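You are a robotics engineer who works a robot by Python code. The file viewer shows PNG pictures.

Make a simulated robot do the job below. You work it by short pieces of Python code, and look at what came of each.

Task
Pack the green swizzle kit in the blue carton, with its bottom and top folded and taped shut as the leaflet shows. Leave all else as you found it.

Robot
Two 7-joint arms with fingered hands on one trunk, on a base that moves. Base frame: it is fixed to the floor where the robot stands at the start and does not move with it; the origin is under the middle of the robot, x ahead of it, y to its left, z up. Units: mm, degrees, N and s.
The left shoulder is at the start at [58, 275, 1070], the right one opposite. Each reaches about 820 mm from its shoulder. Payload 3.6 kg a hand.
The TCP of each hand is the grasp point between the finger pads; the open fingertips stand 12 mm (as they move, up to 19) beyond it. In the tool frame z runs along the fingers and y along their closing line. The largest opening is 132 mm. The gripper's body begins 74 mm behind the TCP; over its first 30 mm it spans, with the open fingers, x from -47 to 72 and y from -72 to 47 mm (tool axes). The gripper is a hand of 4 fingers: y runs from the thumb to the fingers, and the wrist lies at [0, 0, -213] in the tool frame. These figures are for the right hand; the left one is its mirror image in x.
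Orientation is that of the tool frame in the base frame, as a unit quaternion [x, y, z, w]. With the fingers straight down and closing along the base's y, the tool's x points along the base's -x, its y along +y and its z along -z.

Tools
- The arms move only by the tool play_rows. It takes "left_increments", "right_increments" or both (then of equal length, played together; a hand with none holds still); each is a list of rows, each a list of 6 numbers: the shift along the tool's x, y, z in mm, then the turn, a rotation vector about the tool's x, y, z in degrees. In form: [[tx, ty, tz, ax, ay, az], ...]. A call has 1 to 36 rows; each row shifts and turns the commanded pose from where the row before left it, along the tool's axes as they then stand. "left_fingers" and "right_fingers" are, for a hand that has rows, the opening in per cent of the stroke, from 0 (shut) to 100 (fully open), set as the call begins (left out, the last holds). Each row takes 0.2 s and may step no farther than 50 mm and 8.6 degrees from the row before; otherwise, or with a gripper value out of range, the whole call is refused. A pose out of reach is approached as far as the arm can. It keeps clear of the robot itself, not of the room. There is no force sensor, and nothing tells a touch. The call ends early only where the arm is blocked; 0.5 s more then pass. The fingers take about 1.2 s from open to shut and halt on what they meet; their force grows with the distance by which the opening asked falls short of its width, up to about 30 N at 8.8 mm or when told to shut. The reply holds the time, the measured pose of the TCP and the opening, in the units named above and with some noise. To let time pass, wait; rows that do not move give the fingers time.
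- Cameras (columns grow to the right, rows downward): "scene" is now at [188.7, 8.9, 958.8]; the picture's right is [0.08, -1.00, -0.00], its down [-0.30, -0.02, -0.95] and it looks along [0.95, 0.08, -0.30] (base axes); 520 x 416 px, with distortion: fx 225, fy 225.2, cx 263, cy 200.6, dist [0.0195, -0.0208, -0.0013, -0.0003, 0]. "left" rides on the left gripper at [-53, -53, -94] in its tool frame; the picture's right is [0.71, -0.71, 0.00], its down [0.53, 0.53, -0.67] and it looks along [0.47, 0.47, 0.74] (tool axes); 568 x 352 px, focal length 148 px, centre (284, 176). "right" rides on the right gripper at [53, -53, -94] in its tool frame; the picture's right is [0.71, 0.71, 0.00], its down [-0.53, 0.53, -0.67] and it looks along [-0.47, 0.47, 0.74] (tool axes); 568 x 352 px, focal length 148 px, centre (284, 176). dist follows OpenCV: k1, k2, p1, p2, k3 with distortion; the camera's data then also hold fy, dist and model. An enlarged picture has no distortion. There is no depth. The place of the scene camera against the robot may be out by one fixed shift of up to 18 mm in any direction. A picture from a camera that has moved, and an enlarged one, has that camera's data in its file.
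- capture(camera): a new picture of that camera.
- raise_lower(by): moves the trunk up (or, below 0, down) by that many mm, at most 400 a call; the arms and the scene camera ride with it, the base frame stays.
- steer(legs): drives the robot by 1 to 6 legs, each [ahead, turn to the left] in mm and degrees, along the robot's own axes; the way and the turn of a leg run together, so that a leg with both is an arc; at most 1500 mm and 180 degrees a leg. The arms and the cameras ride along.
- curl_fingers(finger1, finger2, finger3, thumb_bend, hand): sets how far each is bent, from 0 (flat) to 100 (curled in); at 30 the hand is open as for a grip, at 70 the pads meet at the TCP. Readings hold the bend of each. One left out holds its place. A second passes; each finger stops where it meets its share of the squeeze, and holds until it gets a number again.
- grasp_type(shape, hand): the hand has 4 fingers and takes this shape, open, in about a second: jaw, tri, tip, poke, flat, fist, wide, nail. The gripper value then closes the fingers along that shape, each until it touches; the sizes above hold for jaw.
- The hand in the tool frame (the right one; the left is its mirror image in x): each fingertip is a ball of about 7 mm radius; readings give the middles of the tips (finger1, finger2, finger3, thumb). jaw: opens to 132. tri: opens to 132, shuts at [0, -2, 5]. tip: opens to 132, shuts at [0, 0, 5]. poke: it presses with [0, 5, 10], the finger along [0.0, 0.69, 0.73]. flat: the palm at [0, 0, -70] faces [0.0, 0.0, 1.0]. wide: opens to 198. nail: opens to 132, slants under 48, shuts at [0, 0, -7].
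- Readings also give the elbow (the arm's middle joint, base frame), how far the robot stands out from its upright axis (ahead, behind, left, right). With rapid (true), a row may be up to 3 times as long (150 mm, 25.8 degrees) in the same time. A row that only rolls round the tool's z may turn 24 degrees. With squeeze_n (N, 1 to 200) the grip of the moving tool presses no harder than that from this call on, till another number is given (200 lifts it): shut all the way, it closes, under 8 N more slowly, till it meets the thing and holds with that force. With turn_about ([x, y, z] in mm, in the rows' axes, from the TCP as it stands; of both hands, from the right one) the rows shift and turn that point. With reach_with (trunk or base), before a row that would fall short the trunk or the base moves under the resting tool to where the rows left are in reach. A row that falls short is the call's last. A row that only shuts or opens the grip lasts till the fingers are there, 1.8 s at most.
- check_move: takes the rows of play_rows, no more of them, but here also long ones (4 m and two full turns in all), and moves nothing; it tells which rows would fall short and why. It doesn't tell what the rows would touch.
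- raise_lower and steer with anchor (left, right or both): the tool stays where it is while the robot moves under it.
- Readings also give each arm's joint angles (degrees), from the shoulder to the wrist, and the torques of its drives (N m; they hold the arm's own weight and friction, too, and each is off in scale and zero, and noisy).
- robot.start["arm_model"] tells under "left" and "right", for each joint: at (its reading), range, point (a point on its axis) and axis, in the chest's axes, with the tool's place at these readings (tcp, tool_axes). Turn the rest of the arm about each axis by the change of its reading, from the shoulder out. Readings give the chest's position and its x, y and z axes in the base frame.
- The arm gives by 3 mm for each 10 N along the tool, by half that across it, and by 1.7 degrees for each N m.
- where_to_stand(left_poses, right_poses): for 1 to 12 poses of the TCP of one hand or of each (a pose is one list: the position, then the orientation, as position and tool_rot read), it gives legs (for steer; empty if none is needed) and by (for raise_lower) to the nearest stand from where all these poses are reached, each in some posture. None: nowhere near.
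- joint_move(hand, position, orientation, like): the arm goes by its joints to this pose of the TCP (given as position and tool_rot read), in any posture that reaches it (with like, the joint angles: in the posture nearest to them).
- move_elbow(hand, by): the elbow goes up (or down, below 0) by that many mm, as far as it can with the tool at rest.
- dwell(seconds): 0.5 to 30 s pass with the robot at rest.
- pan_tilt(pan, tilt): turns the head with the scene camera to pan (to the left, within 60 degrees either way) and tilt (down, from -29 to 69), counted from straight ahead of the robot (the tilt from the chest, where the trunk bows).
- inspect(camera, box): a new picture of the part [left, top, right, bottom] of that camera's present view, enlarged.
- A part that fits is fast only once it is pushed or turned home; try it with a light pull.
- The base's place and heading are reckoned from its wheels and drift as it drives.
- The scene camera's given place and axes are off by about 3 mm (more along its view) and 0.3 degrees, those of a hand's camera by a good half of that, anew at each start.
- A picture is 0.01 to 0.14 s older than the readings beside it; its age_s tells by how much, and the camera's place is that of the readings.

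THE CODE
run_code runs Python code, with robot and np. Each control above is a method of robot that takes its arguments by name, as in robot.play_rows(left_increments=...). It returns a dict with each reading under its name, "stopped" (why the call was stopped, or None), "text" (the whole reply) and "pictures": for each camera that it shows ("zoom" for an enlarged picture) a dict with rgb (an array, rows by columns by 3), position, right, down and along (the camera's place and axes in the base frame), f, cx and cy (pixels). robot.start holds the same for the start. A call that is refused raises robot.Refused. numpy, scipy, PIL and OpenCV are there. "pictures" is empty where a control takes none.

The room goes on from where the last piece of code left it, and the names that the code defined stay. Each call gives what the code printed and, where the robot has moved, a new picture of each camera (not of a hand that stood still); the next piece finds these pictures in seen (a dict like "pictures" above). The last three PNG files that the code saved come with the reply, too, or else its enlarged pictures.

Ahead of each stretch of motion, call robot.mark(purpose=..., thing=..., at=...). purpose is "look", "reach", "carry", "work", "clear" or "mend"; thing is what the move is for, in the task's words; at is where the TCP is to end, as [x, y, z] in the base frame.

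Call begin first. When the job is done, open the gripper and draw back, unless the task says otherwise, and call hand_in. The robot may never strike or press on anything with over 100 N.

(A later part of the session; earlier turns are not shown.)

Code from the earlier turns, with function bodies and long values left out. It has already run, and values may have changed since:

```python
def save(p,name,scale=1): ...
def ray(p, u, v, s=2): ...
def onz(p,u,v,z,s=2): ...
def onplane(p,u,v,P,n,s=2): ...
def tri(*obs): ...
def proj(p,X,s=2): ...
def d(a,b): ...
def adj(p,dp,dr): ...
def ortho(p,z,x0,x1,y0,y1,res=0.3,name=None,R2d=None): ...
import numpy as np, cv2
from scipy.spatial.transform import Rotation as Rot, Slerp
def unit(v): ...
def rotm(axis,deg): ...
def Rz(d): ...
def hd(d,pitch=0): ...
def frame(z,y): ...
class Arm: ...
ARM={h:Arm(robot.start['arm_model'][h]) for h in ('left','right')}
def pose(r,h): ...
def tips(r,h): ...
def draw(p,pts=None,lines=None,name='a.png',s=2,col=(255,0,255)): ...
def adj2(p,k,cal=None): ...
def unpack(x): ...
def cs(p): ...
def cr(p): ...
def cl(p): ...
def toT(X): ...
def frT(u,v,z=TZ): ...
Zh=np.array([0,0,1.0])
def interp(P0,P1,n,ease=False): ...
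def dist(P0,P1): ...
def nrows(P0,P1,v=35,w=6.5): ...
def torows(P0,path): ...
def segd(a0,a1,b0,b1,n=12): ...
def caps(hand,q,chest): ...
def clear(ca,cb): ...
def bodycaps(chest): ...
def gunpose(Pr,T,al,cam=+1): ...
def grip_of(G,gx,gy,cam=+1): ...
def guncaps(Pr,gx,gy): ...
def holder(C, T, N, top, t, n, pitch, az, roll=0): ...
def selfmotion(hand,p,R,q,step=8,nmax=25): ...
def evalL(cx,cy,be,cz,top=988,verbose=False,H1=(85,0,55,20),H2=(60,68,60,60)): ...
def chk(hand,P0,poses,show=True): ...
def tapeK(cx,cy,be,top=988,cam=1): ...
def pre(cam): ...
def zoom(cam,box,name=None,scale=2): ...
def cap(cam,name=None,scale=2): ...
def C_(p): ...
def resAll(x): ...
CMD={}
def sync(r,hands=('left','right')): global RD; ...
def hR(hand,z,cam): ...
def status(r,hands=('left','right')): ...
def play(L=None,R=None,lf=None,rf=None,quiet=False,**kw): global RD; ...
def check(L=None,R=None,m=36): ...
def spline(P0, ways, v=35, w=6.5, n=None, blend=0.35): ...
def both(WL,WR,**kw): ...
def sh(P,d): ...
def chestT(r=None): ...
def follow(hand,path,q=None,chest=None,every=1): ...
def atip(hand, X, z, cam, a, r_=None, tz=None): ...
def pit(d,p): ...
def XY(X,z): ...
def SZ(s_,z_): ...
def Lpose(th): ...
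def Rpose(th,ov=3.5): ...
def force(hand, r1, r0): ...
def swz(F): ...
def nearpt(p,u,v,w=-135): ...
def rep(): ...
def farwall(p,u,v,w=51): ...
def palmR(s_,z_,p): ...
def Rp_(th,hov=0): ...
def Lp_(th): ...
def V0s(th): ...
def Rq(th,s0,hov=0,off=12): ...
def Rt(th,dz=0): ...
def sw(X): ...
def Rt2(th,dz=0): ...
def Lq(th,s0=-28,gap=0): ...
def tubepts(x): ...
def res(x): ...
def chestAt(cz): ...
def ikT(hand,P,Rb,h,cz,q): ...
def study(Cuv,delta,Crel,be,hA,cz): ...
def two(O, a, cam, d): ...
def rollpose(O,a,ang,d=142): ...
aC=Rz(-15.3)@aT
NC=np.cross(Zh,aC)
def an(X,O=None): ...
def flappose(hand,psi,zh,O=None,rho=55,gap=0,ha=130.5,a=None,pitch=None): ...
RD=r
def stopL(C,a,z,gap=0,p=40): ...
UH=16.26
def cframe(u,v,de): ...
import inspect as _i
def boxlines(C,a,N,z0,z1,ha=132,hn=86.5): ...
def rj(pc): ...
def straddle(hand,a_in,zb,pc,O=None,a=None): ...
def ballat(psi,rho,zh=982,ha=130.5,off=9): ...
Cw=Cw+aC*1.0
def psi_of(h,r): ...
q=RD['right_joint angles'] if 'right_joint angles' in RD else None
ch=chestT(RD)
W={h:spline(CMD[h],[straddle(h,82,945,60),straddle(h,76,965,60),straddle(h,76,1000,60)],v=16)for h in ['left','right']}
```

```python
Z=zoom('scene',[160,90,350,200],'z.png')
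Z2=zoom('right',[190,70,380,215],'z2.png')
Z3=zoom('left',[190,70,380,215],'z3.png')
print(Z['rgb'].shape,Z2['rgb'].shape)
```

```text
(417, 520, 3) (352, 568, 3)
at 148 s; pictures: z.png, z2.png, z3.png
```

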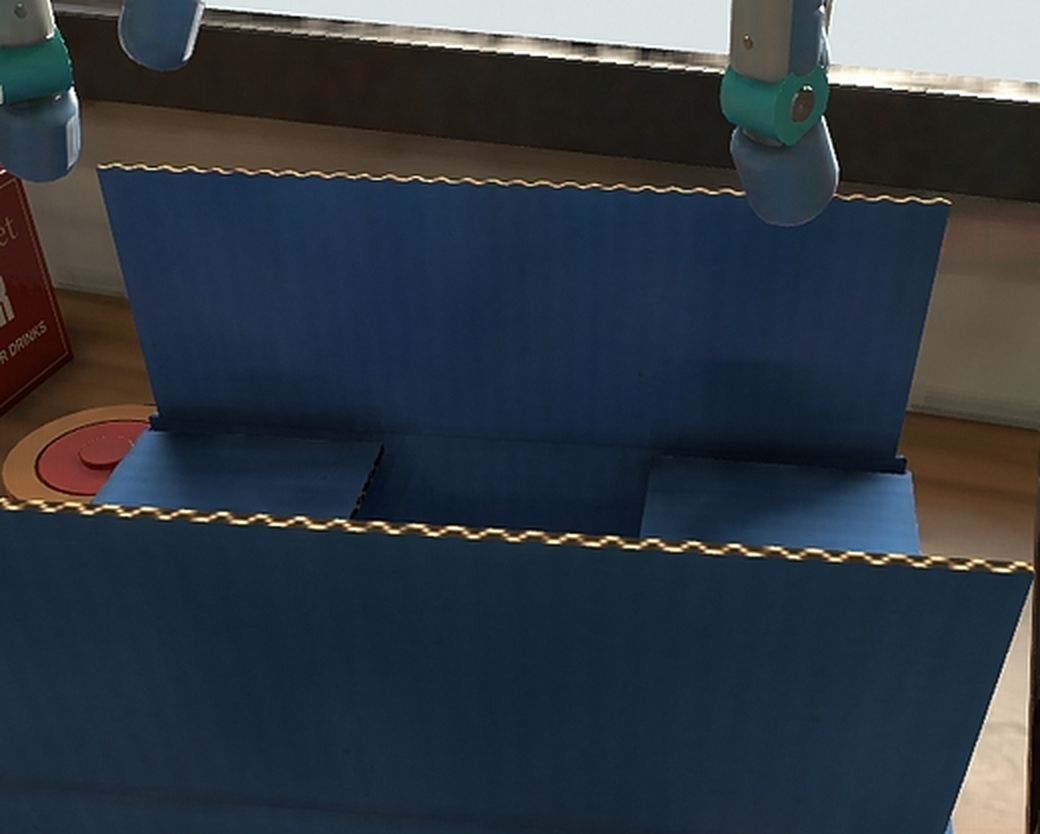

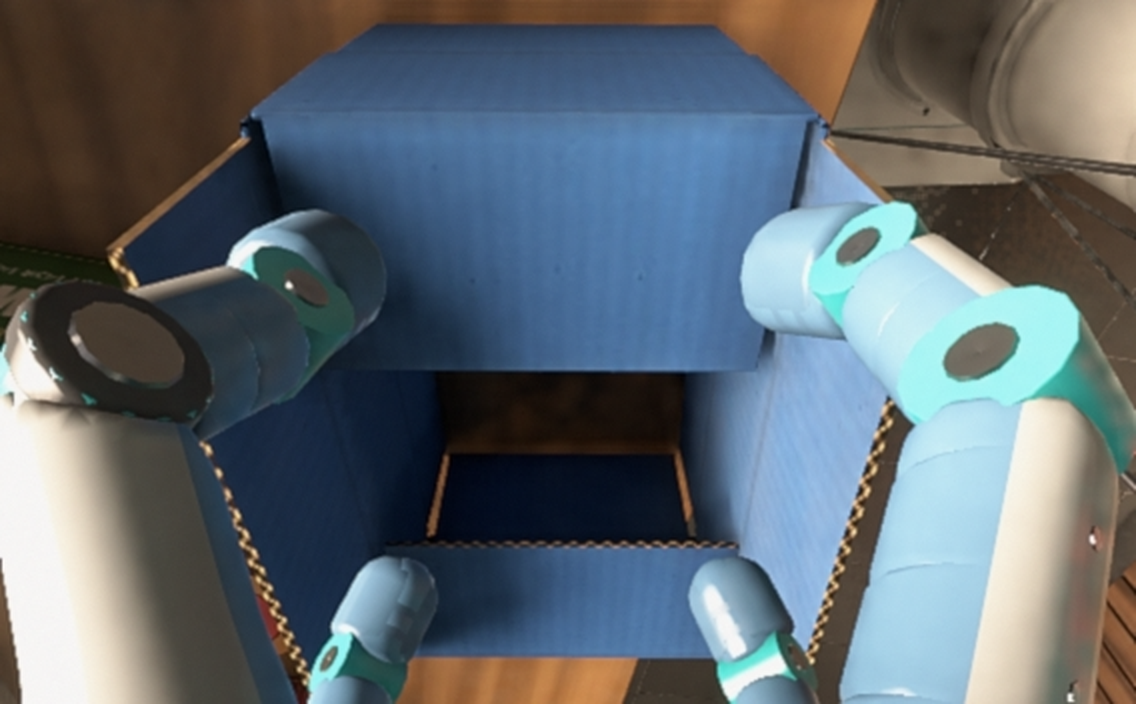

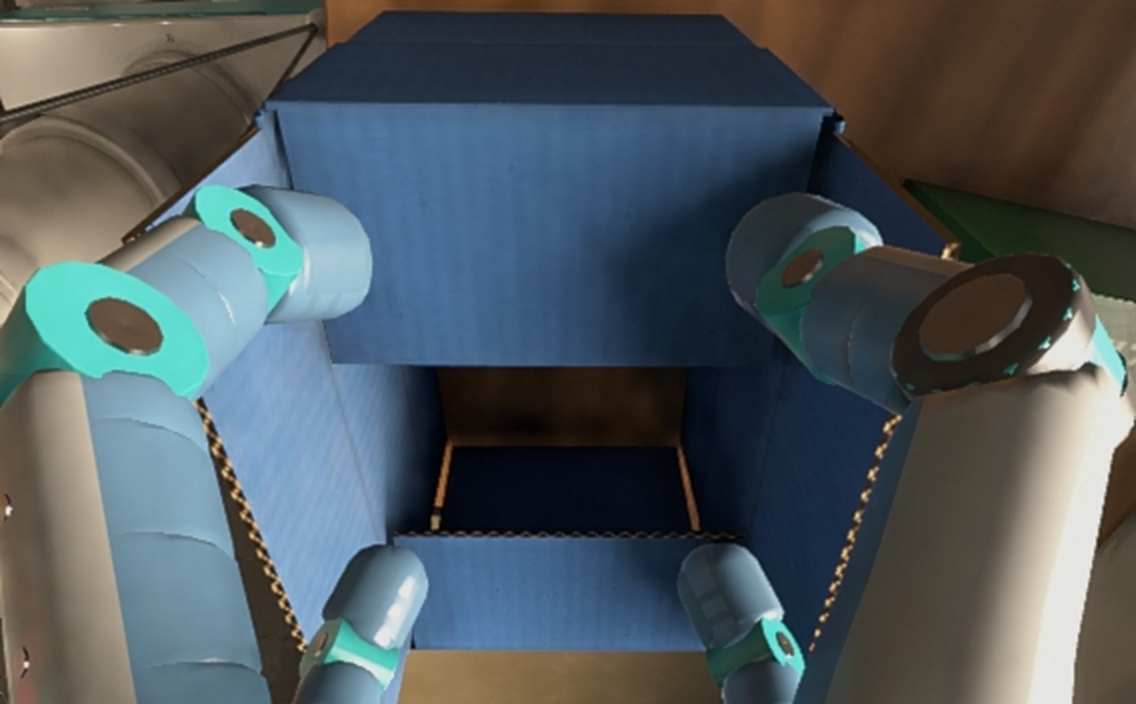

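```python
def segd(p1,q1,p2,q2):
    d1=q1-p1;d2=q2-p2;r=p1-p2;a=d1@d1;e=d2@d2;f=d2@r
    if a<1e-9 and e<1e-9: return np.linalg.norm(r)
    if a<1e-9: s=0;t=np.clip(f/e,0,1)
    else:
        c=d1@r
        if e<1e-9: t=0;s=np.clip(-c/a,0,1)
        else:
            b=d1@d2;den=a*e-b*b
            s=np.clip((b*f-c*e)/den,0,1) if den>1e-9 else 0
            t=(b*s+f)/e
            if t<0:t=0;s=np.clip(-c/a,0,1)
            elif t>1:t=1;s=np.clip((b-c)/a,0,1)
    return np.linalg.norm(p1+d1*s-p2-d2*t)
def handcaps(hand,P,fr=(11,11,11,11),fz=(5,5,5,5)):
    p,R=P; sx=1 if hand=='right' else -1; w=lambda *x:p+R@np.array(x,float)
    L=[('wrist',w(0,0,-213),w(0,0,-200),58),('palm',w(0,0,-200),w(0,0,-105),48),('cam',w(sx*30,-30,-108),w(sx*64,-64,-104),24)]
    for i,(dx,dy) in enumerate([(sx,0),(0,1),(-sx,0),(0,-1)]):
        r=fr[i]; kr=np.interp(r,[7,45,73,104],[44,58,66,72]); kz=np.interp(r,[7,45,73,104],[-30,-39,-42,-48])
        L+=[('f%d'%(i+1),w(dx*r,dy*r,fz[i]),w(dx*kr,dy*kr,kz),10),('f%dp'%(i+1),w(dx*kr,dy*kr,kz),w(dx*33,dy*33,-82),11)]
    return L
def armcaps(hand,q,Rb,h,cz):
    c,Rc=chestAt(cz); pts=ARM[hand].fk(np.array(q))[2]; W=(Rz(h)@(c[:,None]+Rc@pts.T)).T+XY(Rb,0)
    return [('upper',W[1],W[3],60),('fore',W[3],W[5],52)]
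def headcaps(Rb,h,cz):
    c,Rc=chestAt(cz); w=lambda *x:Rz(h)@(c+Rc@np.array(x,float))+XY(Rb,0)
    return [('head',w(130,0,-150),w(150,0,-80),60),('chest',w(0,-100,-40),w(0,100,-40),130),('trunk',w(0,0,-200),w(0,0,-700),110)]
def guncaps(G,gx,gy):
    return [('handle',G-60*gx,G+50*gx,20),('roll',G+103*gx+27*gy,G+103*gx+27*gy,60),('front',G+110*gx-10*gy,G+205*gx-30*gy,30)]
def mind(A,B):
    return min((round(segd(a[1],a[2],b[1],b[2])-a[3]-b[3]),a[0],b[0]) for a in A for b in B)
def wideP(C,T,N,top,t,h,p,n=0):
    z=pit(-T,p); return (XY(C+t*T+n*N,top+h),frame(z,-N))
def farP(C,T,N,top,t,n,p,az,roll=0,h=14):
    P=wideP(C,T,N,top,t,h,p,n); s=np.sign(np.cross(T,N)[2])
    return (P[0],Rz(s*az)@P[1]@Rz(roll))
print(frame(np.array([0,0,-1.]),np.array([0,1.,0])))
def studyB(Cuv,delta,Rb,hB,cz,top,pw=45,hold=(40,62,45,60,0),verbose=True):
    C=XY(Cuv,0);T=hd(delta);N=hd(delta-90)
    qR=[60,30,-40,80,-60,60,-60]; qL=[50,60,-60,95,-60,50,60]
    K=[(-190,-50,0,'w0'),(-190,-50,0,'w1'),(-144,-50,0,'w1'),(-140,8,0,'w1'),(-50,12,15,'w1'),(-50,12,15,'f'),(40,12,35,'f'),(132,12,55,'f'),(144,-60,60,'f'),(146,-60,25,'f')]
    for t,z,al,hm in K:
        P,gx,gy=gunpose(C+t*T+(top+z)*Zh,T,al,1)
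        a=ikT('right',P,Rb,hB,cz,qR);qR=a[0]
        if hm=='w0': Q=wideP(C,T,N,top,105,70,pw); fr=(104,104,104,104); fz=(-17,)*4
        elif hm=='w1': Q=wideP(C,T,N,top,105,12,pw); fr=(104,40,104,40); fz=(-17,5,-17,5)
        else: Q=farP(C,T,N,top,*hold); fr=(11,)*4; fz=(5,)*4
        b=ikT('left',Q,Rb,hB,cz,qL);qL=b[0]
        Rr=armcaps('right',qR,Rb,hB,cz)+handcaps('right',P,(20,)*4); Ll=armcaps('left',qL,Rb,hB,cz)+handcaps('left',Q,fr,fz); Gn=guncaps(P[0],gx,gy); Hd=headcaps(Rb,hB,cz)
        print((t,z,al,hm),'R',np.round(qR).astype(int),round(a[1]),'L',np.round(qL).astype(int),round(b[1]),mind(Rr+Gn,Ll),mind(Rr[1:]+Gn,Hd),mind(Ll[1:],Hd))
print(toT(Cw))
studyB(toT(Cw),100,np.array([-275,441,0.]),-22,1380,988)
```

```text
[[-1.  0.  0.]
 [ 0.  1.  0.]
 [ 0.  0. -1.]]
[134.7 201.5   0. ]
(-190, -50, 0, 'w0') R [ 18  42 -26  93 -51   6 -38] 0 L [  42   37  -63  114 -143   52  113] 0 (216, 'f2p', 'f3') (256, 'fore', 'chest') (133, 'wrist', 'head')
(-190, -50, 0, 'w1') R [ 18  42 -26  93 -51   6 -38] 0 L [  31   31  -58  106 -146   49  101] 0 (216, 'f2p', 'f3') (256, 'fore', 'chest') (146, 'wrist', 'head')
(-144, -50, 0, 'w1') R [ 18  45 -34 100 -51  -4 -37] 0 L [  28   29  -54  106 -146   52   97] 0 (171, 'f2p', 'f3') (254, 'fore', 'chest') (146, 'wrist', 'head')
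(-140, 8, 0, 'w1') R [ 29  57 -45 109 -42 -15 -32] 0 L [  27   28  -52  106 -146   53   95] 0 (161, 'front', 'f3') (260, 'fore', 'chest') (146, 'wrist', 'head')
(-50, 12, 15, 'w1') R [ 41  50 -66 124 -36 -46 -58] 0 L [  26   27  -52  106 -146   53   94] 0 (52, 'front', 'f3') (150, 'wrist', 'head') (146, 'wrist', 'head')
(-50, 12, 15, 'f') R [ 40  50 -65 124 -35 -45 -59] 0 L [ 68   1 -59  12 -68  79 -19] 1 (59, 'front', 'f3p') (150, 'wrist', 'head') (152, 'fore', 'head')
(40, 12, 35, 'f') R [ 42  24 -79 122 -41 -68 -89] 0 L [ 68   1 -63   9 -64  80 -21] 1 (12, 'front', 'f3') (1, 'wrist', 'head') (147, 'fore', 'head')
(132, 12, 55, 'f') R [  38   -2  -89  100  -51  -76 -108] 0 L [ 69   1 -65   9 -61  79 -21] 1 (11, 'handle', 'upper') (-25, 'fore', 'head') (147, 'fore', 'head')
(144, -60, 60, 'f') R [  29   -7  -92   81  -64  -67 -100] 0 L [ 69   1 -68   9 -59  79 -21] 1 (59, 'roll', 'f2p') (-28, 'fore', 'trunk') (147, 'fore', 'head')
(146, -60, 25, 'f') R [ 27  10 -78 108 -56 -60 -82] 0 L [ 69   1 -70   9 -57  79 -21] 1 (8, 'roll', 'f2p') (-8, 'wrist', 'head') (147, 'fore', 'head')
at 148 s; pictures: none, as the robot has not moved
```

```python
def toNow(P,Rb,h,cz):
    # table-frame pose for a robot standing at (Rb,h,cz) -> same pose relative to the chest as it stands now
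    c,Rc=chestAt(cz); Rh=Rz(h); p=Rc.T@(Rh.T@(P[0]-XY(Rb,0))-c); R=Rc.T@Rh.T@P[1]
    c2,R2=chestT(RD); return (c2+R2@p,R2@R)
def seqB(Cuv,delta,top,pw=45,hold=(40,66,40,40,0),aend=55):
    C=XY(Cuv,0);T=hd(delta);N=hd(delta-90)
    K=[(-190,-50,0,'w0'),(-144,-50,0,'w1'),(-140,8,0,'w1'),(-50,12,15,'w1'),(-50,12,15,'f'),(40,12,35,'f'),(132,12,aend,'f'),(144,-60,aend+5,'f'),(146,-60,25,'f')]
    R=[];L=[]
    for t,z,al,hm in K:
        R.append(gunpose(C+t*T+(top+z)*Zh,T,al,1)[0])
        L.append(wideP(C,T,N,top,105,70 if hm=='w0' else 12,pw) if hm[0]=='w' else farP(C,T,N,top,*hold))
    return L,R
def chk(L,R,Rb,h,cz,pre=True):
    L=[toNow(P,Rb,h,cz) for P in L] if L else None; R=[toNow(P,Rb,h,cz) for P in R] if R else None
    kw={}
    if L: kw['left_increments']=torows(CMD['left'],L)
    if R: kw['right_increments']=torows(CMD['right'],R)
    t=robot.check_move(**kw)['text']; print(t[:900])
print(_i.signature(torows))
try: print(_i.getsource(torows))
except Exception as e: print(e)
print(torows(CMD['left'],[sh(CMD['left'],[0,0,10])]))
```

```text
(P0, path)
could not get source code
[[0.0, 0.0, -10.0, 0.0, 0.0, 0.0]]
at 148 s; pictures: none, as the robot has not moved
```

```python
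RbP=np.array([-275,441,0.])
L,R=seqB(toT(Cw),100,988)
for cz in [1380]:
    try: chk(L,R,RbP,-22,cz)
    except Exception as e: print('ref',e)
    try: chk(None,R,RbP,-22,cz)
    except Exception as e: print('ref',e)
    try: chk(L,None,RbP,-22,cz)
    except Exception as e: print('ref',e)
ZH1=zoom('left',[0,200,200,352],'z.png'); ZH2=zoom('right',[368,150,568,352],'z2.png')
```

```text
right hand would fall short: row 6, 7, 8, 9 (row 6: the arm would meet the robot's body; short by 94.0 mm and 12.0 degrees; another posture of the arm reaches the last pose; with reach_with the robot looks for a place from which the rows are in reach)
left fingertips at the last pose, as now bent (base frame): [[794.0, -91.0, 941.0], [758.0, -134.0, 975.0], [812.0, -148.0, 1012.0], [847.0, -105.0, 977.0]]
right fingertips at the last pose, as now bent (base frame): [[666.0, -105.0, 1093.0], [616.0, -74.0, 1064.0], [592.0, -58.0, 1124.0], [642.0, -90.0, 1152.0]]
right hand would fall short: row 6, 7, 8, 9 (row 6: the arm would meet the robot's body; short by 95.0 mm and 12.0 degrees; another posture of the arm reaches the last pose; with reach_with the robot looks for a place from which the rows are in reach)
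right fingertips at the last pose, as now bent (base frame): [[666.0, -105.0, 1093.0], [616.0, -74.0, 1064.0], [592.0, -58.0, 1124.0], [642.0, -90.0, 1152.0]]
every row is in reach
left fingertips at the last pose, as now bent (base frame): [[794.0, -91.0, 941.0], [758.0, -134.0, 975.0], [812.0, -148.0, 1012.0], [847.0, -105.0, 977.0]]
at 148 s; pictures: scene, z.png, z2.png
```

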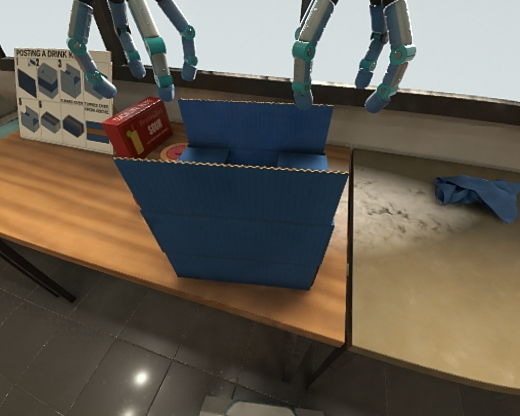

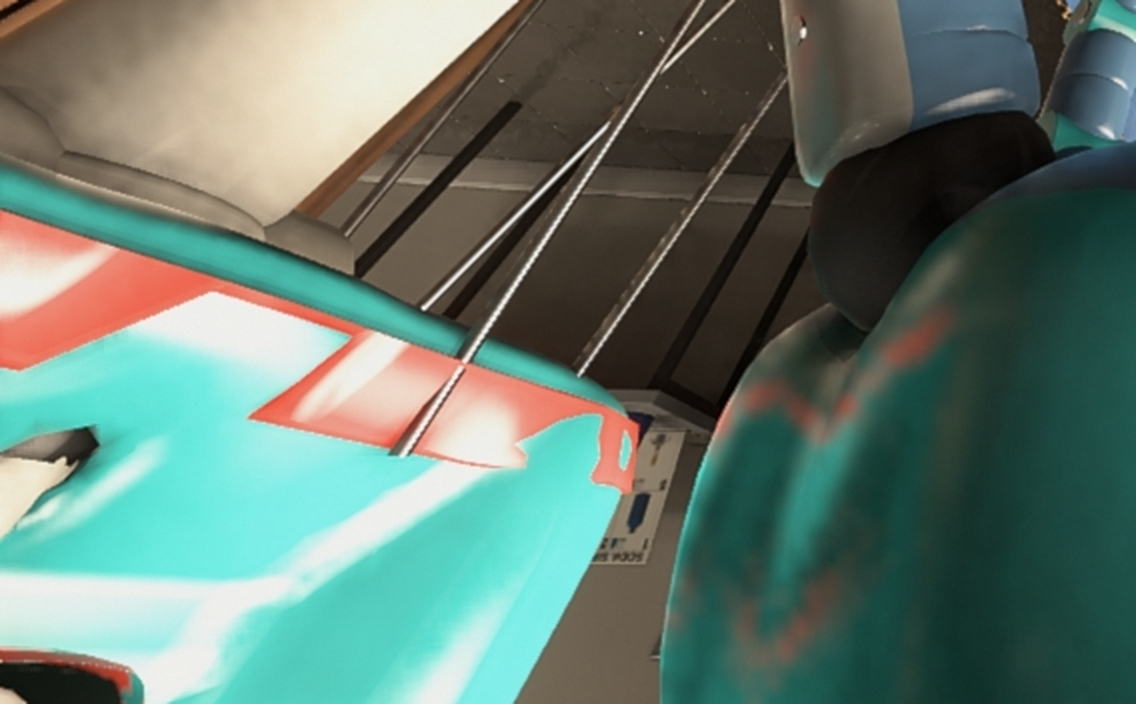

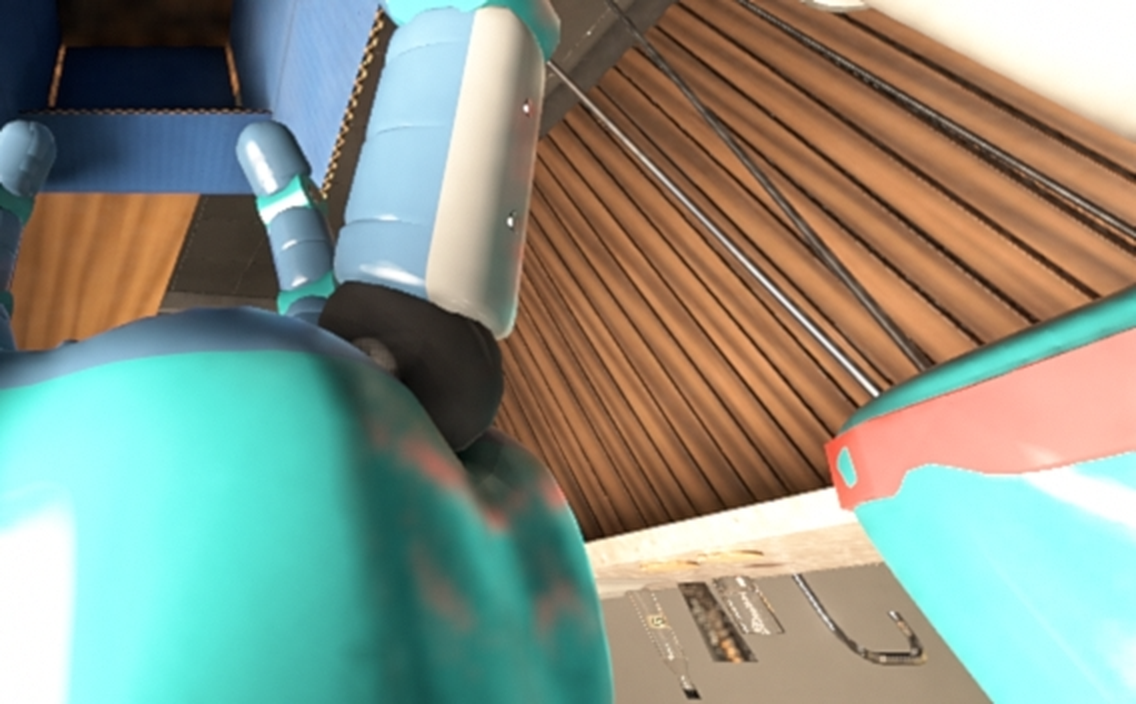

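```python
import re,time
def chkR(R,cz,Rb=np.zeros(3),h=0,hand='right'):
    R=[toNow(P,Rb,h,cz) for P in R]
    t=robot.check_move(**{hand+'_increments':torows(CMD[hand],R)})['text'].split('\n')[0]
    m=re.search(r'row ([\d, ]+) \(row \d+: ([^;]*); short by ([\d.]+)',t)
    return 'ok' if t.startswith('every') else (m.group(1).replace(' ','')+':'+m.group(2)[-10:]+m.group(3) if m else t[:80])
t0=time.time()
for be in [90,105,122]:
    for cx in [470,540,610]:
        print(be,cx,[ (cy,chkR(tapeK(cx,cy,be),1380)) for cy in [-70,-140,-210,-280]])
print(time.time()-t0)
```

```text
90 470 [(-70, '1,2,3,4,5,6: shoulder)69.0'), (-140, '1,2,3,4,5,6: shoulder)103.0'), (-210, '1,2,3,4,5,6: shoulder)139.0'), (-280, '1,2,3,4,5,6: shoulder)168.0')]
90 540 [(-70, '1,2,3,4,5,6: shoulder)73.0'), (-140, '1,2,3,4,5,6: shoulder)105.0'), (-210, '1,2,3,4,5,6: shoulder)138.0'), (-280, '1,2,3,4,5,6: shoulder)169.0')]
90 610 [(-70, '1,2,3,4,5,6: shoulder)82.0'), (-140, '1,2,3,4,5,6: shoulder)111.0'), (-210, '1,2,3,4,5,6: shoulder)140.0'), (-280, '1,2,3,4,5,6: shoulder)163.0')]
105 470 [(-70, '1,2,3,4,5,6: shoulder)79.0'), (-140, '1,2,3,4,5,6: shoulder)108.0'), (-210, "4,5,6:bot's body250.0"), (-280, "4,5,6:bot's body166.0")]
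105 540 [(-70, '1,2,3,4,5,6: shoulder)89.0'), (-140, '1,2,3,4,5,6: shoulder)110.0'), (-210, "4,5,6:bot's body246.0"), (-280, "4,5,6:bot's body164.0")]
105 610 [(-70, '1,2,3,4,5,6: shoulder)100.0'), (-140, '1,4,5,6: shoulder)98.0'), (-210, "4,5,6:bot's body236.0"), (-280, "4,5,6:bot's body157.0")]
122 470 [(-70, "4,5,6:bot's body245.0"), (-140, "4,5,6:bot's body155.0"), (-210, "4,5:bot's body58.0"), (-280, 'ok')]
122 540 [(-70, "4,5,6:bot's body228.0"), (-140, "4,5,6:bot's body143.0"), (-210, "4,5:bot's body58.0"), (-280, 'ok')]
122 610 [(-70, "4,5,6:bot's body208.0"), (-140, "4,5,6:bot's body126.0"), (-210, "4,5:bot's body41.0"), (-280, 'ok')]
35.31969690322876
at 148 s; pictures: scene
```

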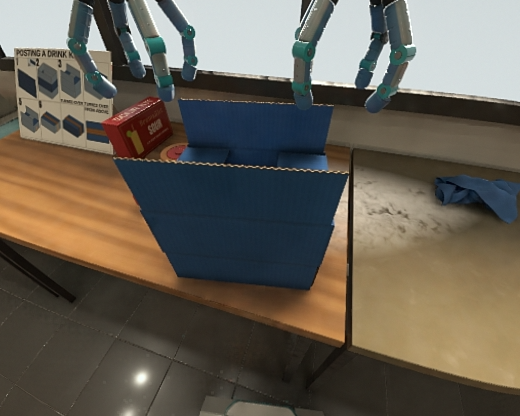

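```python
def relNow(P):  # pose in the robot's own axes, with the chest as high as now
    x,y,h=RD['robot x, y, heading']; return (Rz(h).T@(P[0]-np.array([x,y,0])),Rz(h).T@P[1])
P0=relNow(CMD['right']); print(P0[0],P0[1].round(2))
Pg=grip_of(np.array([518,-83,1130.]),hd(8.4),hd(98.4),1)
cz0=RD['chest position'][2]
for sgn in [1,-1]:
    ang=np.degrees(np.arctan2(*( (P0[1].T@Pg[1])[[1,0],0] )))
    if sgn*ang<0: ang+=sgn*360
    path=[(P0[0]+(Pg[0]-P0[0])*s,P0[1]@Rz(ang*s)) for s in np.linspace(0,1,9)[1:]]
    q=RD['right_joint angles']
    for P in path: a=ikT('right',P,np.zeros(3),0,cz0,q); q=a[0]
    print(sgn,round(ang),np.round(q),round(a[1]),chkR(path,cz0))
    if sgn==-1: PRE=[path[3],path[7]]
def chk2(K,cz,pre=None):
    pre=PRE if pre is None else pre
    pre2=[(P[0]+Zh*(cz-cz0),P[1]) for P in pre]
    return chkR(pre2+K,cz)
for be in [105,122,135]:
    for cx in [470,540]:
        print(be,cx,[ (cy,chk2(tapeK(cx,cy,be),1380)) for cy in [-70,-140,-210]])
```

```text
[ 445.6  -58.1 1130. ] [[-0.7 -0.7  0. ]
 [-0.7  0.7  0. ]
 [ 0.   0.  -1. ]]
1 170 [ 100.   29. -102.   73.  111.  -69.   94.] 0 5,6,7,8:bot's body6.0
-1 -190 [ 93.  30. -90.  73. -79.  76. -84.] 0 ok
105 470 [(-70, "6,7,8:bot's body48.0"), (-140, "7:bot's body65.0"), (-210, 'ok')]
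105 540 [(-70, "6,7,8:bot's body51.0"), (-140, "7:bot's body35.0"), (-210, 'ok')]
122 470 [(-70, "7:bot's body32.0"), (-140, 'ok'), (-210, 'ok')]
122 540 [(-70, 'ok'), (-140, 'ok'), (-210, 'ok')]
135 470 [(-70, 'ok'), (-140, 'ok'), (-210, 'ok')]
135 540 [(-70, 'ok'), (-140, 'ok'), (-210, 'ok')]
at 148 s; pictures: scene
```

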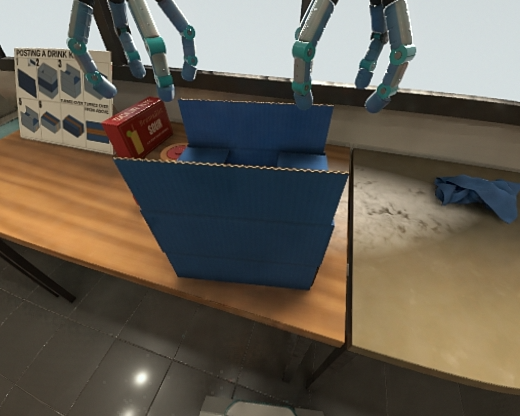

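```python
def farP(C,T,N,top,t,n,p,az,k=0,h=11):
    # bundle on the far flap; one side of the fingers' square faces the seam; k picks one of the 4 rolls
    d=np.cos(np.radians(az))*T+np.sin(np.radians(az))*N; z=pit(-d,p)
    m=unit(N-z*(N@z)); cam=m if k==0 else (-m if k==2 else np.cross(z,m)*(1 if k==1 else -1))
    R=hR('left',z,cam); X=XY(C+t*T+n*N,top+h+8*np.cos(np.radians(p)))
    return (X-5*z,R)
def handcaps(hand,P,fr=(11,11,11,11),fz=(5,5,5,5)):
    p,R=P; sx=1 if hand=='right' else -1; w=lambda *x:p+R@np.array(x,float)
    L=[('wrist',w(0,0,-213),w(0,0,-200),58),('palm',w(0,0,-200),w(0,0,-105),48),('cam',w(sx*30,-30,-108),w(sx*64,-64,-104),24)]
    for i,(dx,dy) in enumerate([(sx,0),(0,1),(-sx,0),(0,-1)]):
        r=fr[i]; kr=np.interp(r,[7,45,73,104],[47,58,66,72]); kz=np.interp(r,[7,45,73,104],[-36,-39,-42,-48])
        L+=[('f%d'%(i+1),w(dx*r,dy*r,fz[i]),w(dx*kr,dy*kr,kz),10),('f%dp'%(i+1),w(dx*kr,dy*kr,kz),w(dx*33,dy*33,-82),11)]
    return L
Ct=XY(toT(Cw),0);Tt=hd(100);Nt=hd(10)
def nmin(cs,C,N): return min(min((c[1]-C)@N,(c[2]-C)@N)-c[3] for c in cs)
def zmin(cs): return min((round(min(c[1][2],c[2][2])-c[3]),c[0]) for c in cs)
for p,az in [(50,30),(50,45),(50,60),(60,45),(60,60),(70,60),(70,90)]:
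    Q=farP(Ct,Tt,Nt,988,100,70,p,az); cs=handcaps('left',Q)
    s=''
    for Rb,hB,cz in [((-275,500),-22,1380),((-275,470),-22,1380),((-275,470),-28,1380),((-275,520),-15,1380),((-275,500),-22,1340)]:
        b=ikT('left',Q,np.array(Rb+(0.,)),hB,cz,[60,20,-60,50,-80,70,20]); s+=' %s %d'%(np.round(b[0]).astype(int)[[1,3,5,6]],b[1])
    print(p,az,round(nmin(cs,Ct,Nt)),zmin(cs[2:]),s)
```

```text
50 30 40 (988, 'f1')  [25 69 50 20] 0 [30 76 50 20] 0 [38 84 47 27] 0 [ 9 50 53  9] 0 [28 75 52 25] 0
50 45 47 (987, 'f1')  [19 55 62 10] 0 [25 63 62 11] 0 [34 73 58 17] 0 [-3 19 68 -9] 0 [23 62 63 16] 0
50 60 54 (987, 'f1')  [10 32 75  2] 0 [17 46 73  6] 0 [28 60 70 13] 0 [-3 21 77 -3] 35 [15 44 75 10] 0
60 45 42 (988, 'f1')  [19 58 62 23] 0 [25 66 62 25] 0 [34 76 60 31] 0 [-2 27 66  7] 0 [22 64 64 28] 0
60 60 46 (988, 'f1')  [12 43 71 17] 0 [19 54 70 20] 0 [29 66 68 27] 0 [-5 21 74  6] 24 [16 51 73 22] 0
70 60 39 (988, 'f1')  [12 48 70 29] 0 [19 59 69 32] 0 [29 70 68 39] 0 [-7 21 73 14] 16 [16 55 72 33] 0
70 90 41 (989, 'f1')  [-8  7 83 11] 2 [ 9 39 80 26] 0 [21 55 77 35] 0 [-8 21 82 20] 49 [ 4 31 83 25] 0
at 148 s; pictures: none, as the robot has not moved
```

```python
def strokeK(C,T,top,ae=55):
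    K=[(-144,-50,0),(-140,8,0),(-50,12,15),(60,12,35),(136,10,ae),(144,-62,ae),(146,-62,22)]
    return [gunpose(C+t*T+(top+z)*Zh,T,al,1)[0] for t,z,al in K]
def chk3(K,Rb,hB,cz):
    Rb=np.array([Rb[0],Rb[1],0.]); K=[(Rz(hB).T@(P[0]-Rb),Rz(hB).T@P[1]) for P in K]
    return chk2(K,cz)
Q=farP(Ct,Tt,Nt,988,100,70,50,50)
for Rb in [(-275,441),(-275,470),(-275,500),(-300,470)]:
    s=''
    for hB in [-15,-20,-25,-30]:
        b=ikT('left',Q,np.array(Rb+(0.,)),hB,1385,[60,20,-60,50,-80,70,20])
        s+=' | %d %s L4=%d,%d'%(hB,chk3(strokeK(Ct,Tt,988),Rb,hB,1385),b[0][3],b[1])
    print(Rb,s)
```

```text
(-275, 441)  | -15 ok L4=47,0 | -20 ok L4=59,0 | -25 8:bot's body44.0 L4=68,0 | -30 7,8:bot's body6.0 L4=76,0
(-275, 470)  | -15 ok L4=37,0 | -20 ok L4=52,0 | -25 ok L4=62,0 | -30 ok L4=71,0
(-275, 500)  | -15 ok L4=11,0 | -20 ok L4=41,0 | -25 ok L4=55,0 | -30 ok L4=65,0
(-300, 470)  | -15 ok L4=5,3 | -20 ok L4=40,0 | -25 ok L4=53,0 | -30 8:bot's body7.0 L4=64,0
at 148 s; pictures: scene
```

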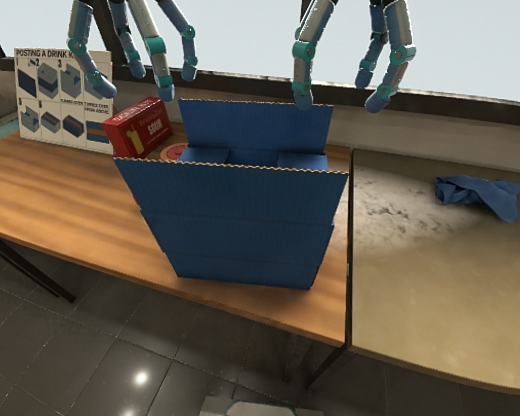

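```python
for uv in [(515,103),(790,150),(400,185),(780,195)]:
    print(uv,toT(onz(C_(ZH1),*uv,0)).round(0))
for uv in [(560,125),(680,0)]:
    print(uv,toT(onz(C_(ZH2),*uv,0)).round(0))
def robT(r=None):
    r=RD if r is None else r
    x,y,h=r['robot x, y, heading']; t=toT([x,y,0]); return np.array([t[0],t[1],h-UH])
def runlegs(s,legs):
    u,v,h=s
    for a,t in legs:
        tr=np.radians(t); k=np.sinc(tr/2/np.pi); m=np.radians(h)+tr/2
        u+=a*k*np.cos(m); v+=a*k*np.sin(m); h+=t
    return np.array([u,v,h])
from scipy.optimize import fsolve
s0=robT(); print(s0)
goal=np.array([-278,450,6.])
f=lambda x:(runlegs(s0,[[-110,68],[x[0],0],[x[1],goal[2]-s0[2]-68]])-goal)[:2]
x=fsolve(f,[350,100]); LEGS=[[-110,68],[float(x[0]),0],[float(x[1]),float(goal[2]-s0[2]-68)]]; print(LEGS)
for i in range(1,4): print(runlegs(s0,LEGS[:i]))
```

```text
(515, 103) [-2184. -2017.     0.]
(790, 150) [-1412. -2234.     0.]
(400, 185) [-2976. -2721.     0.]
(780, 195) [-1581. -2626.     0.]
(560, 125) [-1404.  1050.     0.]
(680, 0) [-1400.   556.     0.]
[-298.1   73.2   10. ]
[[-110, 68], [459.30832701666503, 0], [-0.7777343518178366, -72.03999999999999]]
[-372.6    1.1   78. ]
[-277.5  450.5   78. ]
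[-278.  450.    6.]
at 148 s; pictures: none, as the robot has not moved
```

```python
def absNow(P):
    x,y,h=RD['robot x, y, heading']; return (Rz(h)@P[0]+np.array([x,y,0]),Rz(h)@P[1])
def rollpath(P0,P1,n,sgn):
    Rr=P0[1].T@P1[1]; ang=np.degrees(np.arctan2(Rr[1,0],Rr[0,0]))
    if sgn*ang<0: ang+=sgn*360
    res=Rot.from_matrix((P0[1]@Rz(ang)).T@P1[1]).as_rotvec()
    return [(P0[0]+(P1[0]-P0[0])*s,P0[1]@Rz(ang*s)@Rot.from_rotvec(res*s).as_matrix()) for s in np.linspace(0,1,n+1)[1:]]
Pg=absNow(grip_of(np.array([515,-80,1140.]),hd(10.4),hd(100.4),1))
Pl=absNow((np.array([470,230,1200.]),frame(hd(-50,0)*np.cos(np.radians(45))-Zh*np.sin(np.radians(45)),-hd(40))))
print(dist(CMD['left'],Pl))
WR=rollpath(CMD['right'],Pg,24,-1)
WL=interp(CMD['left'],Pl,11)
check(L=WL+[WL[-1]]*13,R=WR)
print(min(mind(handcaps('left',(WL+[WL[-1]]*13)[i],(47,)*4),handcaps('right',WR[i],(47,)*4)) for i in range(24)))
print(follow('left',WL)[-1])
```

```text
(np.float64(100.85559248268603), np.float64(45.1225322861356))
every row is in reach (24 rows)
(117, 'f3p', 'f3p')
(array([ 69.5,  83.6, -73.7, 122.2, -93. ,  33.3,  96.7]), np.float64(1.0634429903501374e-13), np.float64(8.680430620574776e-15))
at 148 s; pictures: scene
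```

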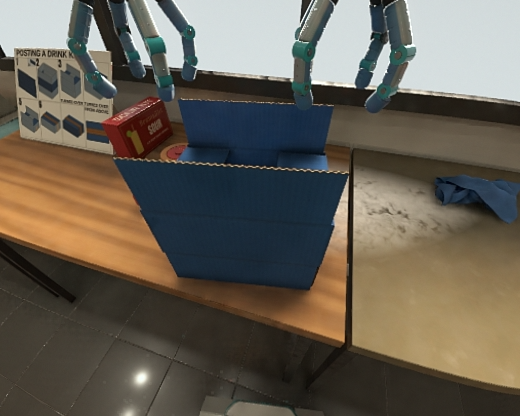

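```python
P0=CMD['right']; Rr=P0[1].T@Pg[1]; ang=np.degrees(np.arctan2(Rr[1,0],Rr[0,0])); ang=ang-360 if ang>0 else ang
Pm=(Pg[0],Pg[1]@Rz(-(ang+32)))
WR=interp(P0,Pm,4)+[(Pg[0],Pm[1]@Rz((ang+32)*s)) for s in np.linspace(0,1,10)[1:]]
WL=interp(CMD['left'],Pl,13,True)
robot.mark(purpose='reach',thing='tape gun',at=[float(x) for x in frT(250,431,830)])
r=play(L=WL,R=WR,rf=62)
f=lambda x:(runlegs(s0,[[-110,75],[x[0],0],[x[1],goal[2]-s0[2]-75]])-goal)[:2]
x=fsolve(f,[350,100]); LEGS=[[-110,75],[float(x[0]),0],[float(x[1]),float(goal[2]-s0[2]-75)]]; print(LEGS)
if not r['stopped']:
    r=robot.steer(legs=LEGS); print(r['stopped']); sync(r); print(robT(),RD['time'])
```

```text
t=150.9 stopped=None
 left p=[ 668.7   77.  1199.6] err=[-0.8  2.  -0.4] rot=[ 0.  -0.4  0.1] w=79.4 q=[ 76.  85. -81. 123. -92.  30.  97.]
     tq=[10.29, 5.44, 4.76, -0.31, -0.11, -0.38, 0.08]
 right p=[ 846.7 -185.7 1140.4] err=[-0.5 -2.8  0.4] rot=[-0.  -0.2 -0.2] w=81.4 q=[ 93.  30. -88.  74. -80.  78. -85.]
     tq=[13.94, 5.65, 4.87, -1.27, 0.06, 0.06, -0.01]
[[-110, 75], [397.9734459505161, 0], [84.7564692370788, -79.03999999999999]]
None
[-281.8  480.5    7.2] 160.2
at 160 s; pictures: scene, right, left
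```

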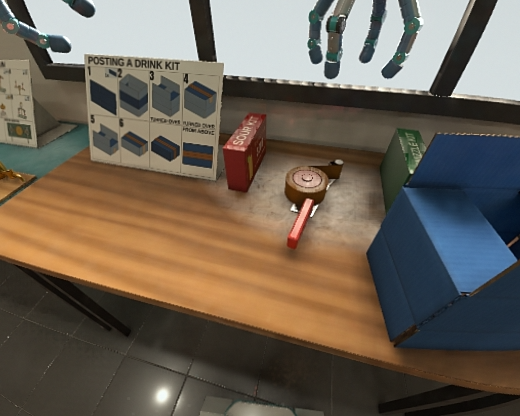

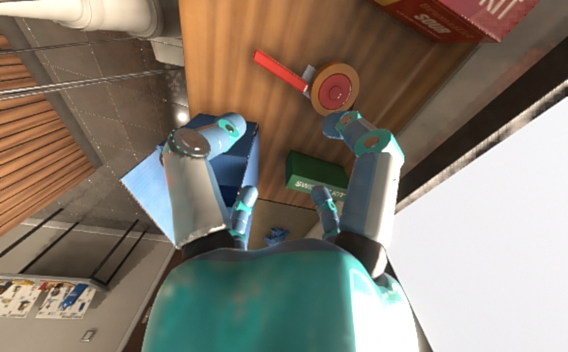

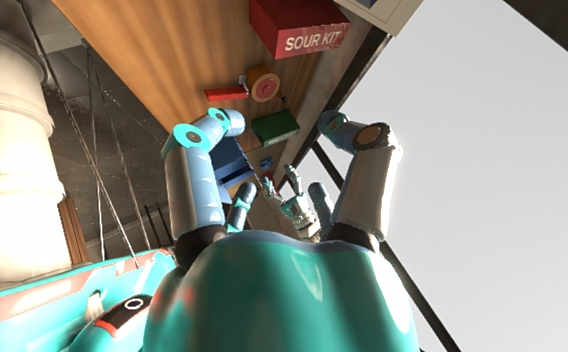

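```python
S=cap('scene'); PR=cap('right'); PL=cap('left')
ZL=zoom('scene',[78,48,232,186],'z.png')
ZG=zoom('scene',[255,140,385,255],'z2.png')
kit=[np.array(x) for x in [(896,-13,0),(884,39,0),(1087,88,0),(1101,36,0),(896,-13,0)]]
LN=[[frT(0,0),frT(0,1229),frT(615,1229),frT(615,0),frT(0,0)],[XY(k,928) for k in kit],[XY(k,799) for k in kit]]+boxlines(Cw,aC,NC,883,985)+[[frT(178,405,843),frT(298,445,843)],[frT(316,640),frT(316,692)]]
draw(C_(S),lines=LN,pts=[[983.8,233.1,853],[864.1,229.2,853]],name='a.png');
print(robT(), RD['robot x, y, heading'])
```

```text
[-281.8  480.5    7.2] [251.7, 56.2, 23.5]
at 160 s; pictures: z.png, z2.png, a.png
```

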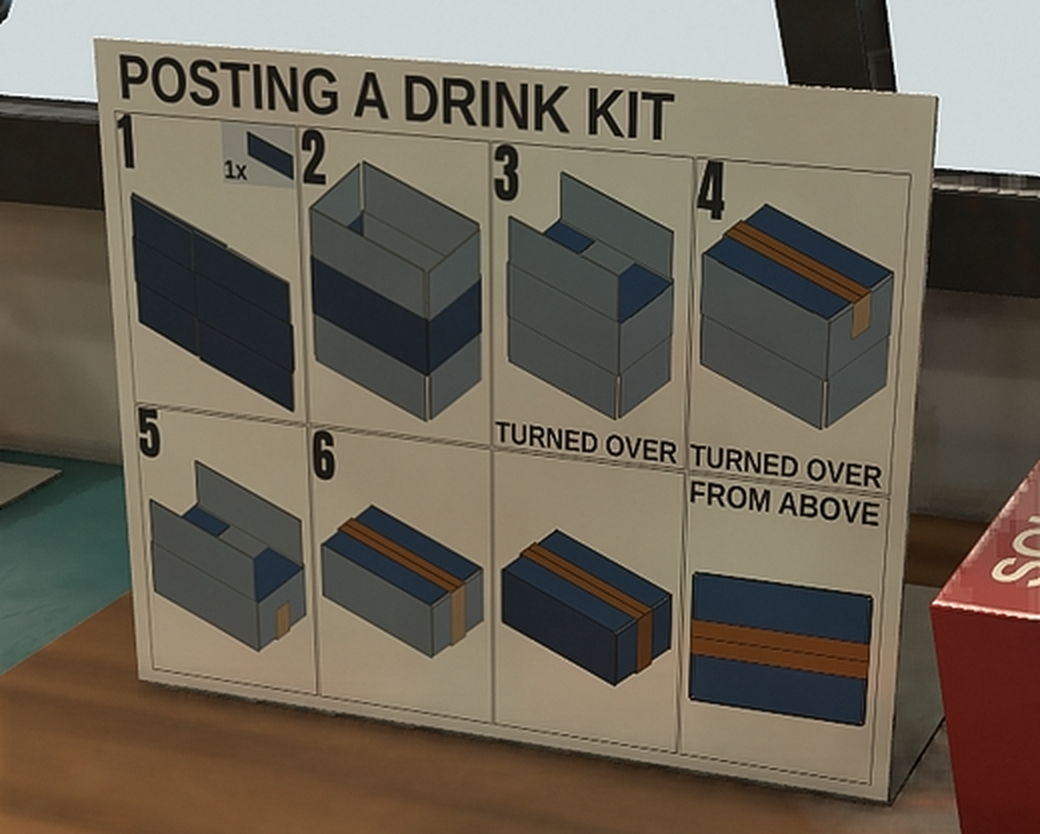

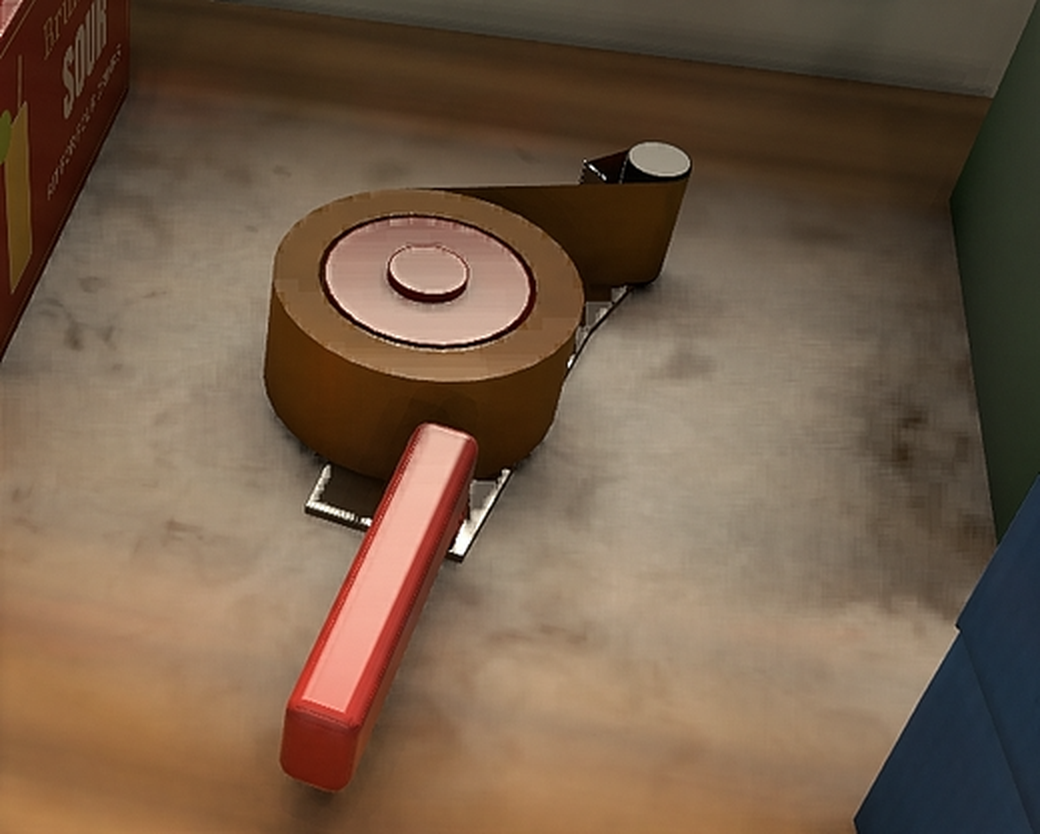

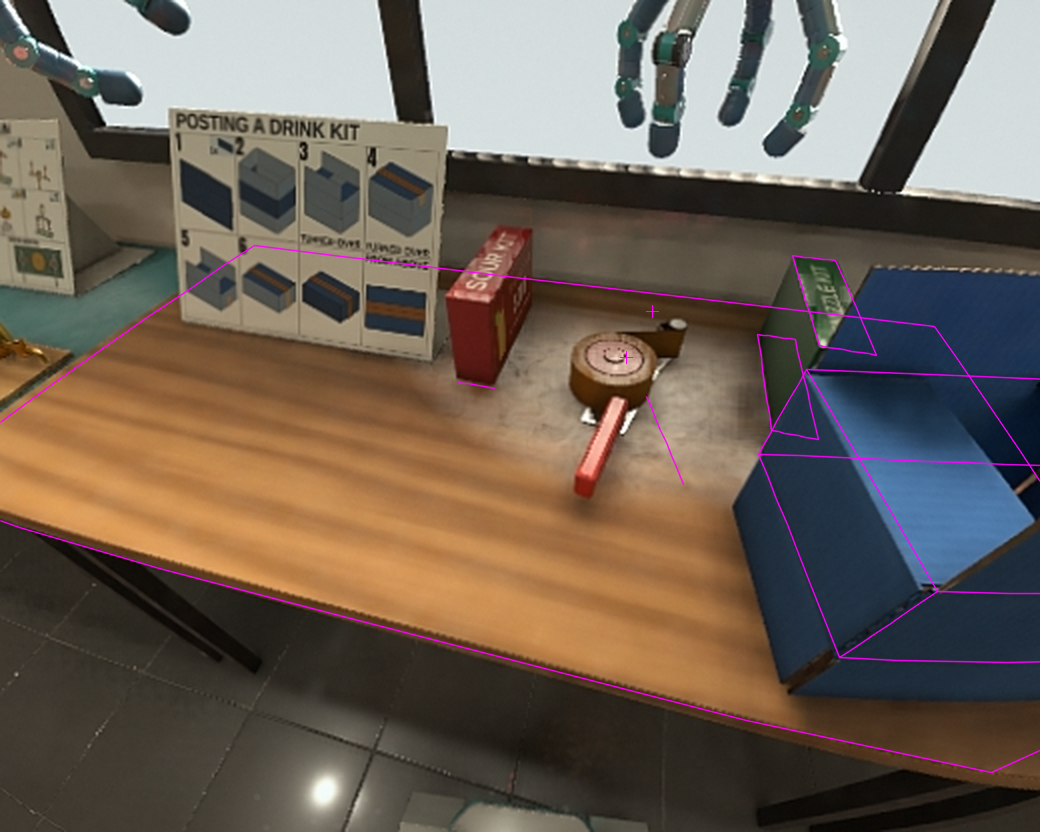

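```python
ZR=zoom('right',[240,35,385,135],'z.png')
ZLf=zoom('left',[195,50,305,120],'z2.png')
G_=C_(ZG)
for nm,uv,z in [('hub',(428,268),857),('roll top c',(428,283),853),('roller top',(659,160),853),('blade top',(586,162),853),('h end L',(288,712),843),('h end R',(358,729),843),('h front L',(421,423),843),('h front R',(476,437),843)]:
    X=onz(G_,*uv,z); print(nm,X.round(1),toT(X).round(1))
```

```text
hub [857.1 241.5 857. ] [351.2 488.9 857. ]
roll top c [854.2 239.8 853. ] [348. 488. 853.]
roller top [968.2 190.5 853. ] [443.7 408.8 853. ]
blade top [953.2 214.3 853. ] [435.9 435.9 853. ]
h end L [670.3 207.6 843. ] [162.4 508.7 843. ]
h end R [674.5 188.6 843. ] [161.2 489.2 843. ]
h front L [797.  218.4 843. ] [287.1 483.6 843. ]
h front R [799.6 200.5 843. ] [284.5 465.6 843. ]
at 160 s; pictures: z.png, z2.png
```

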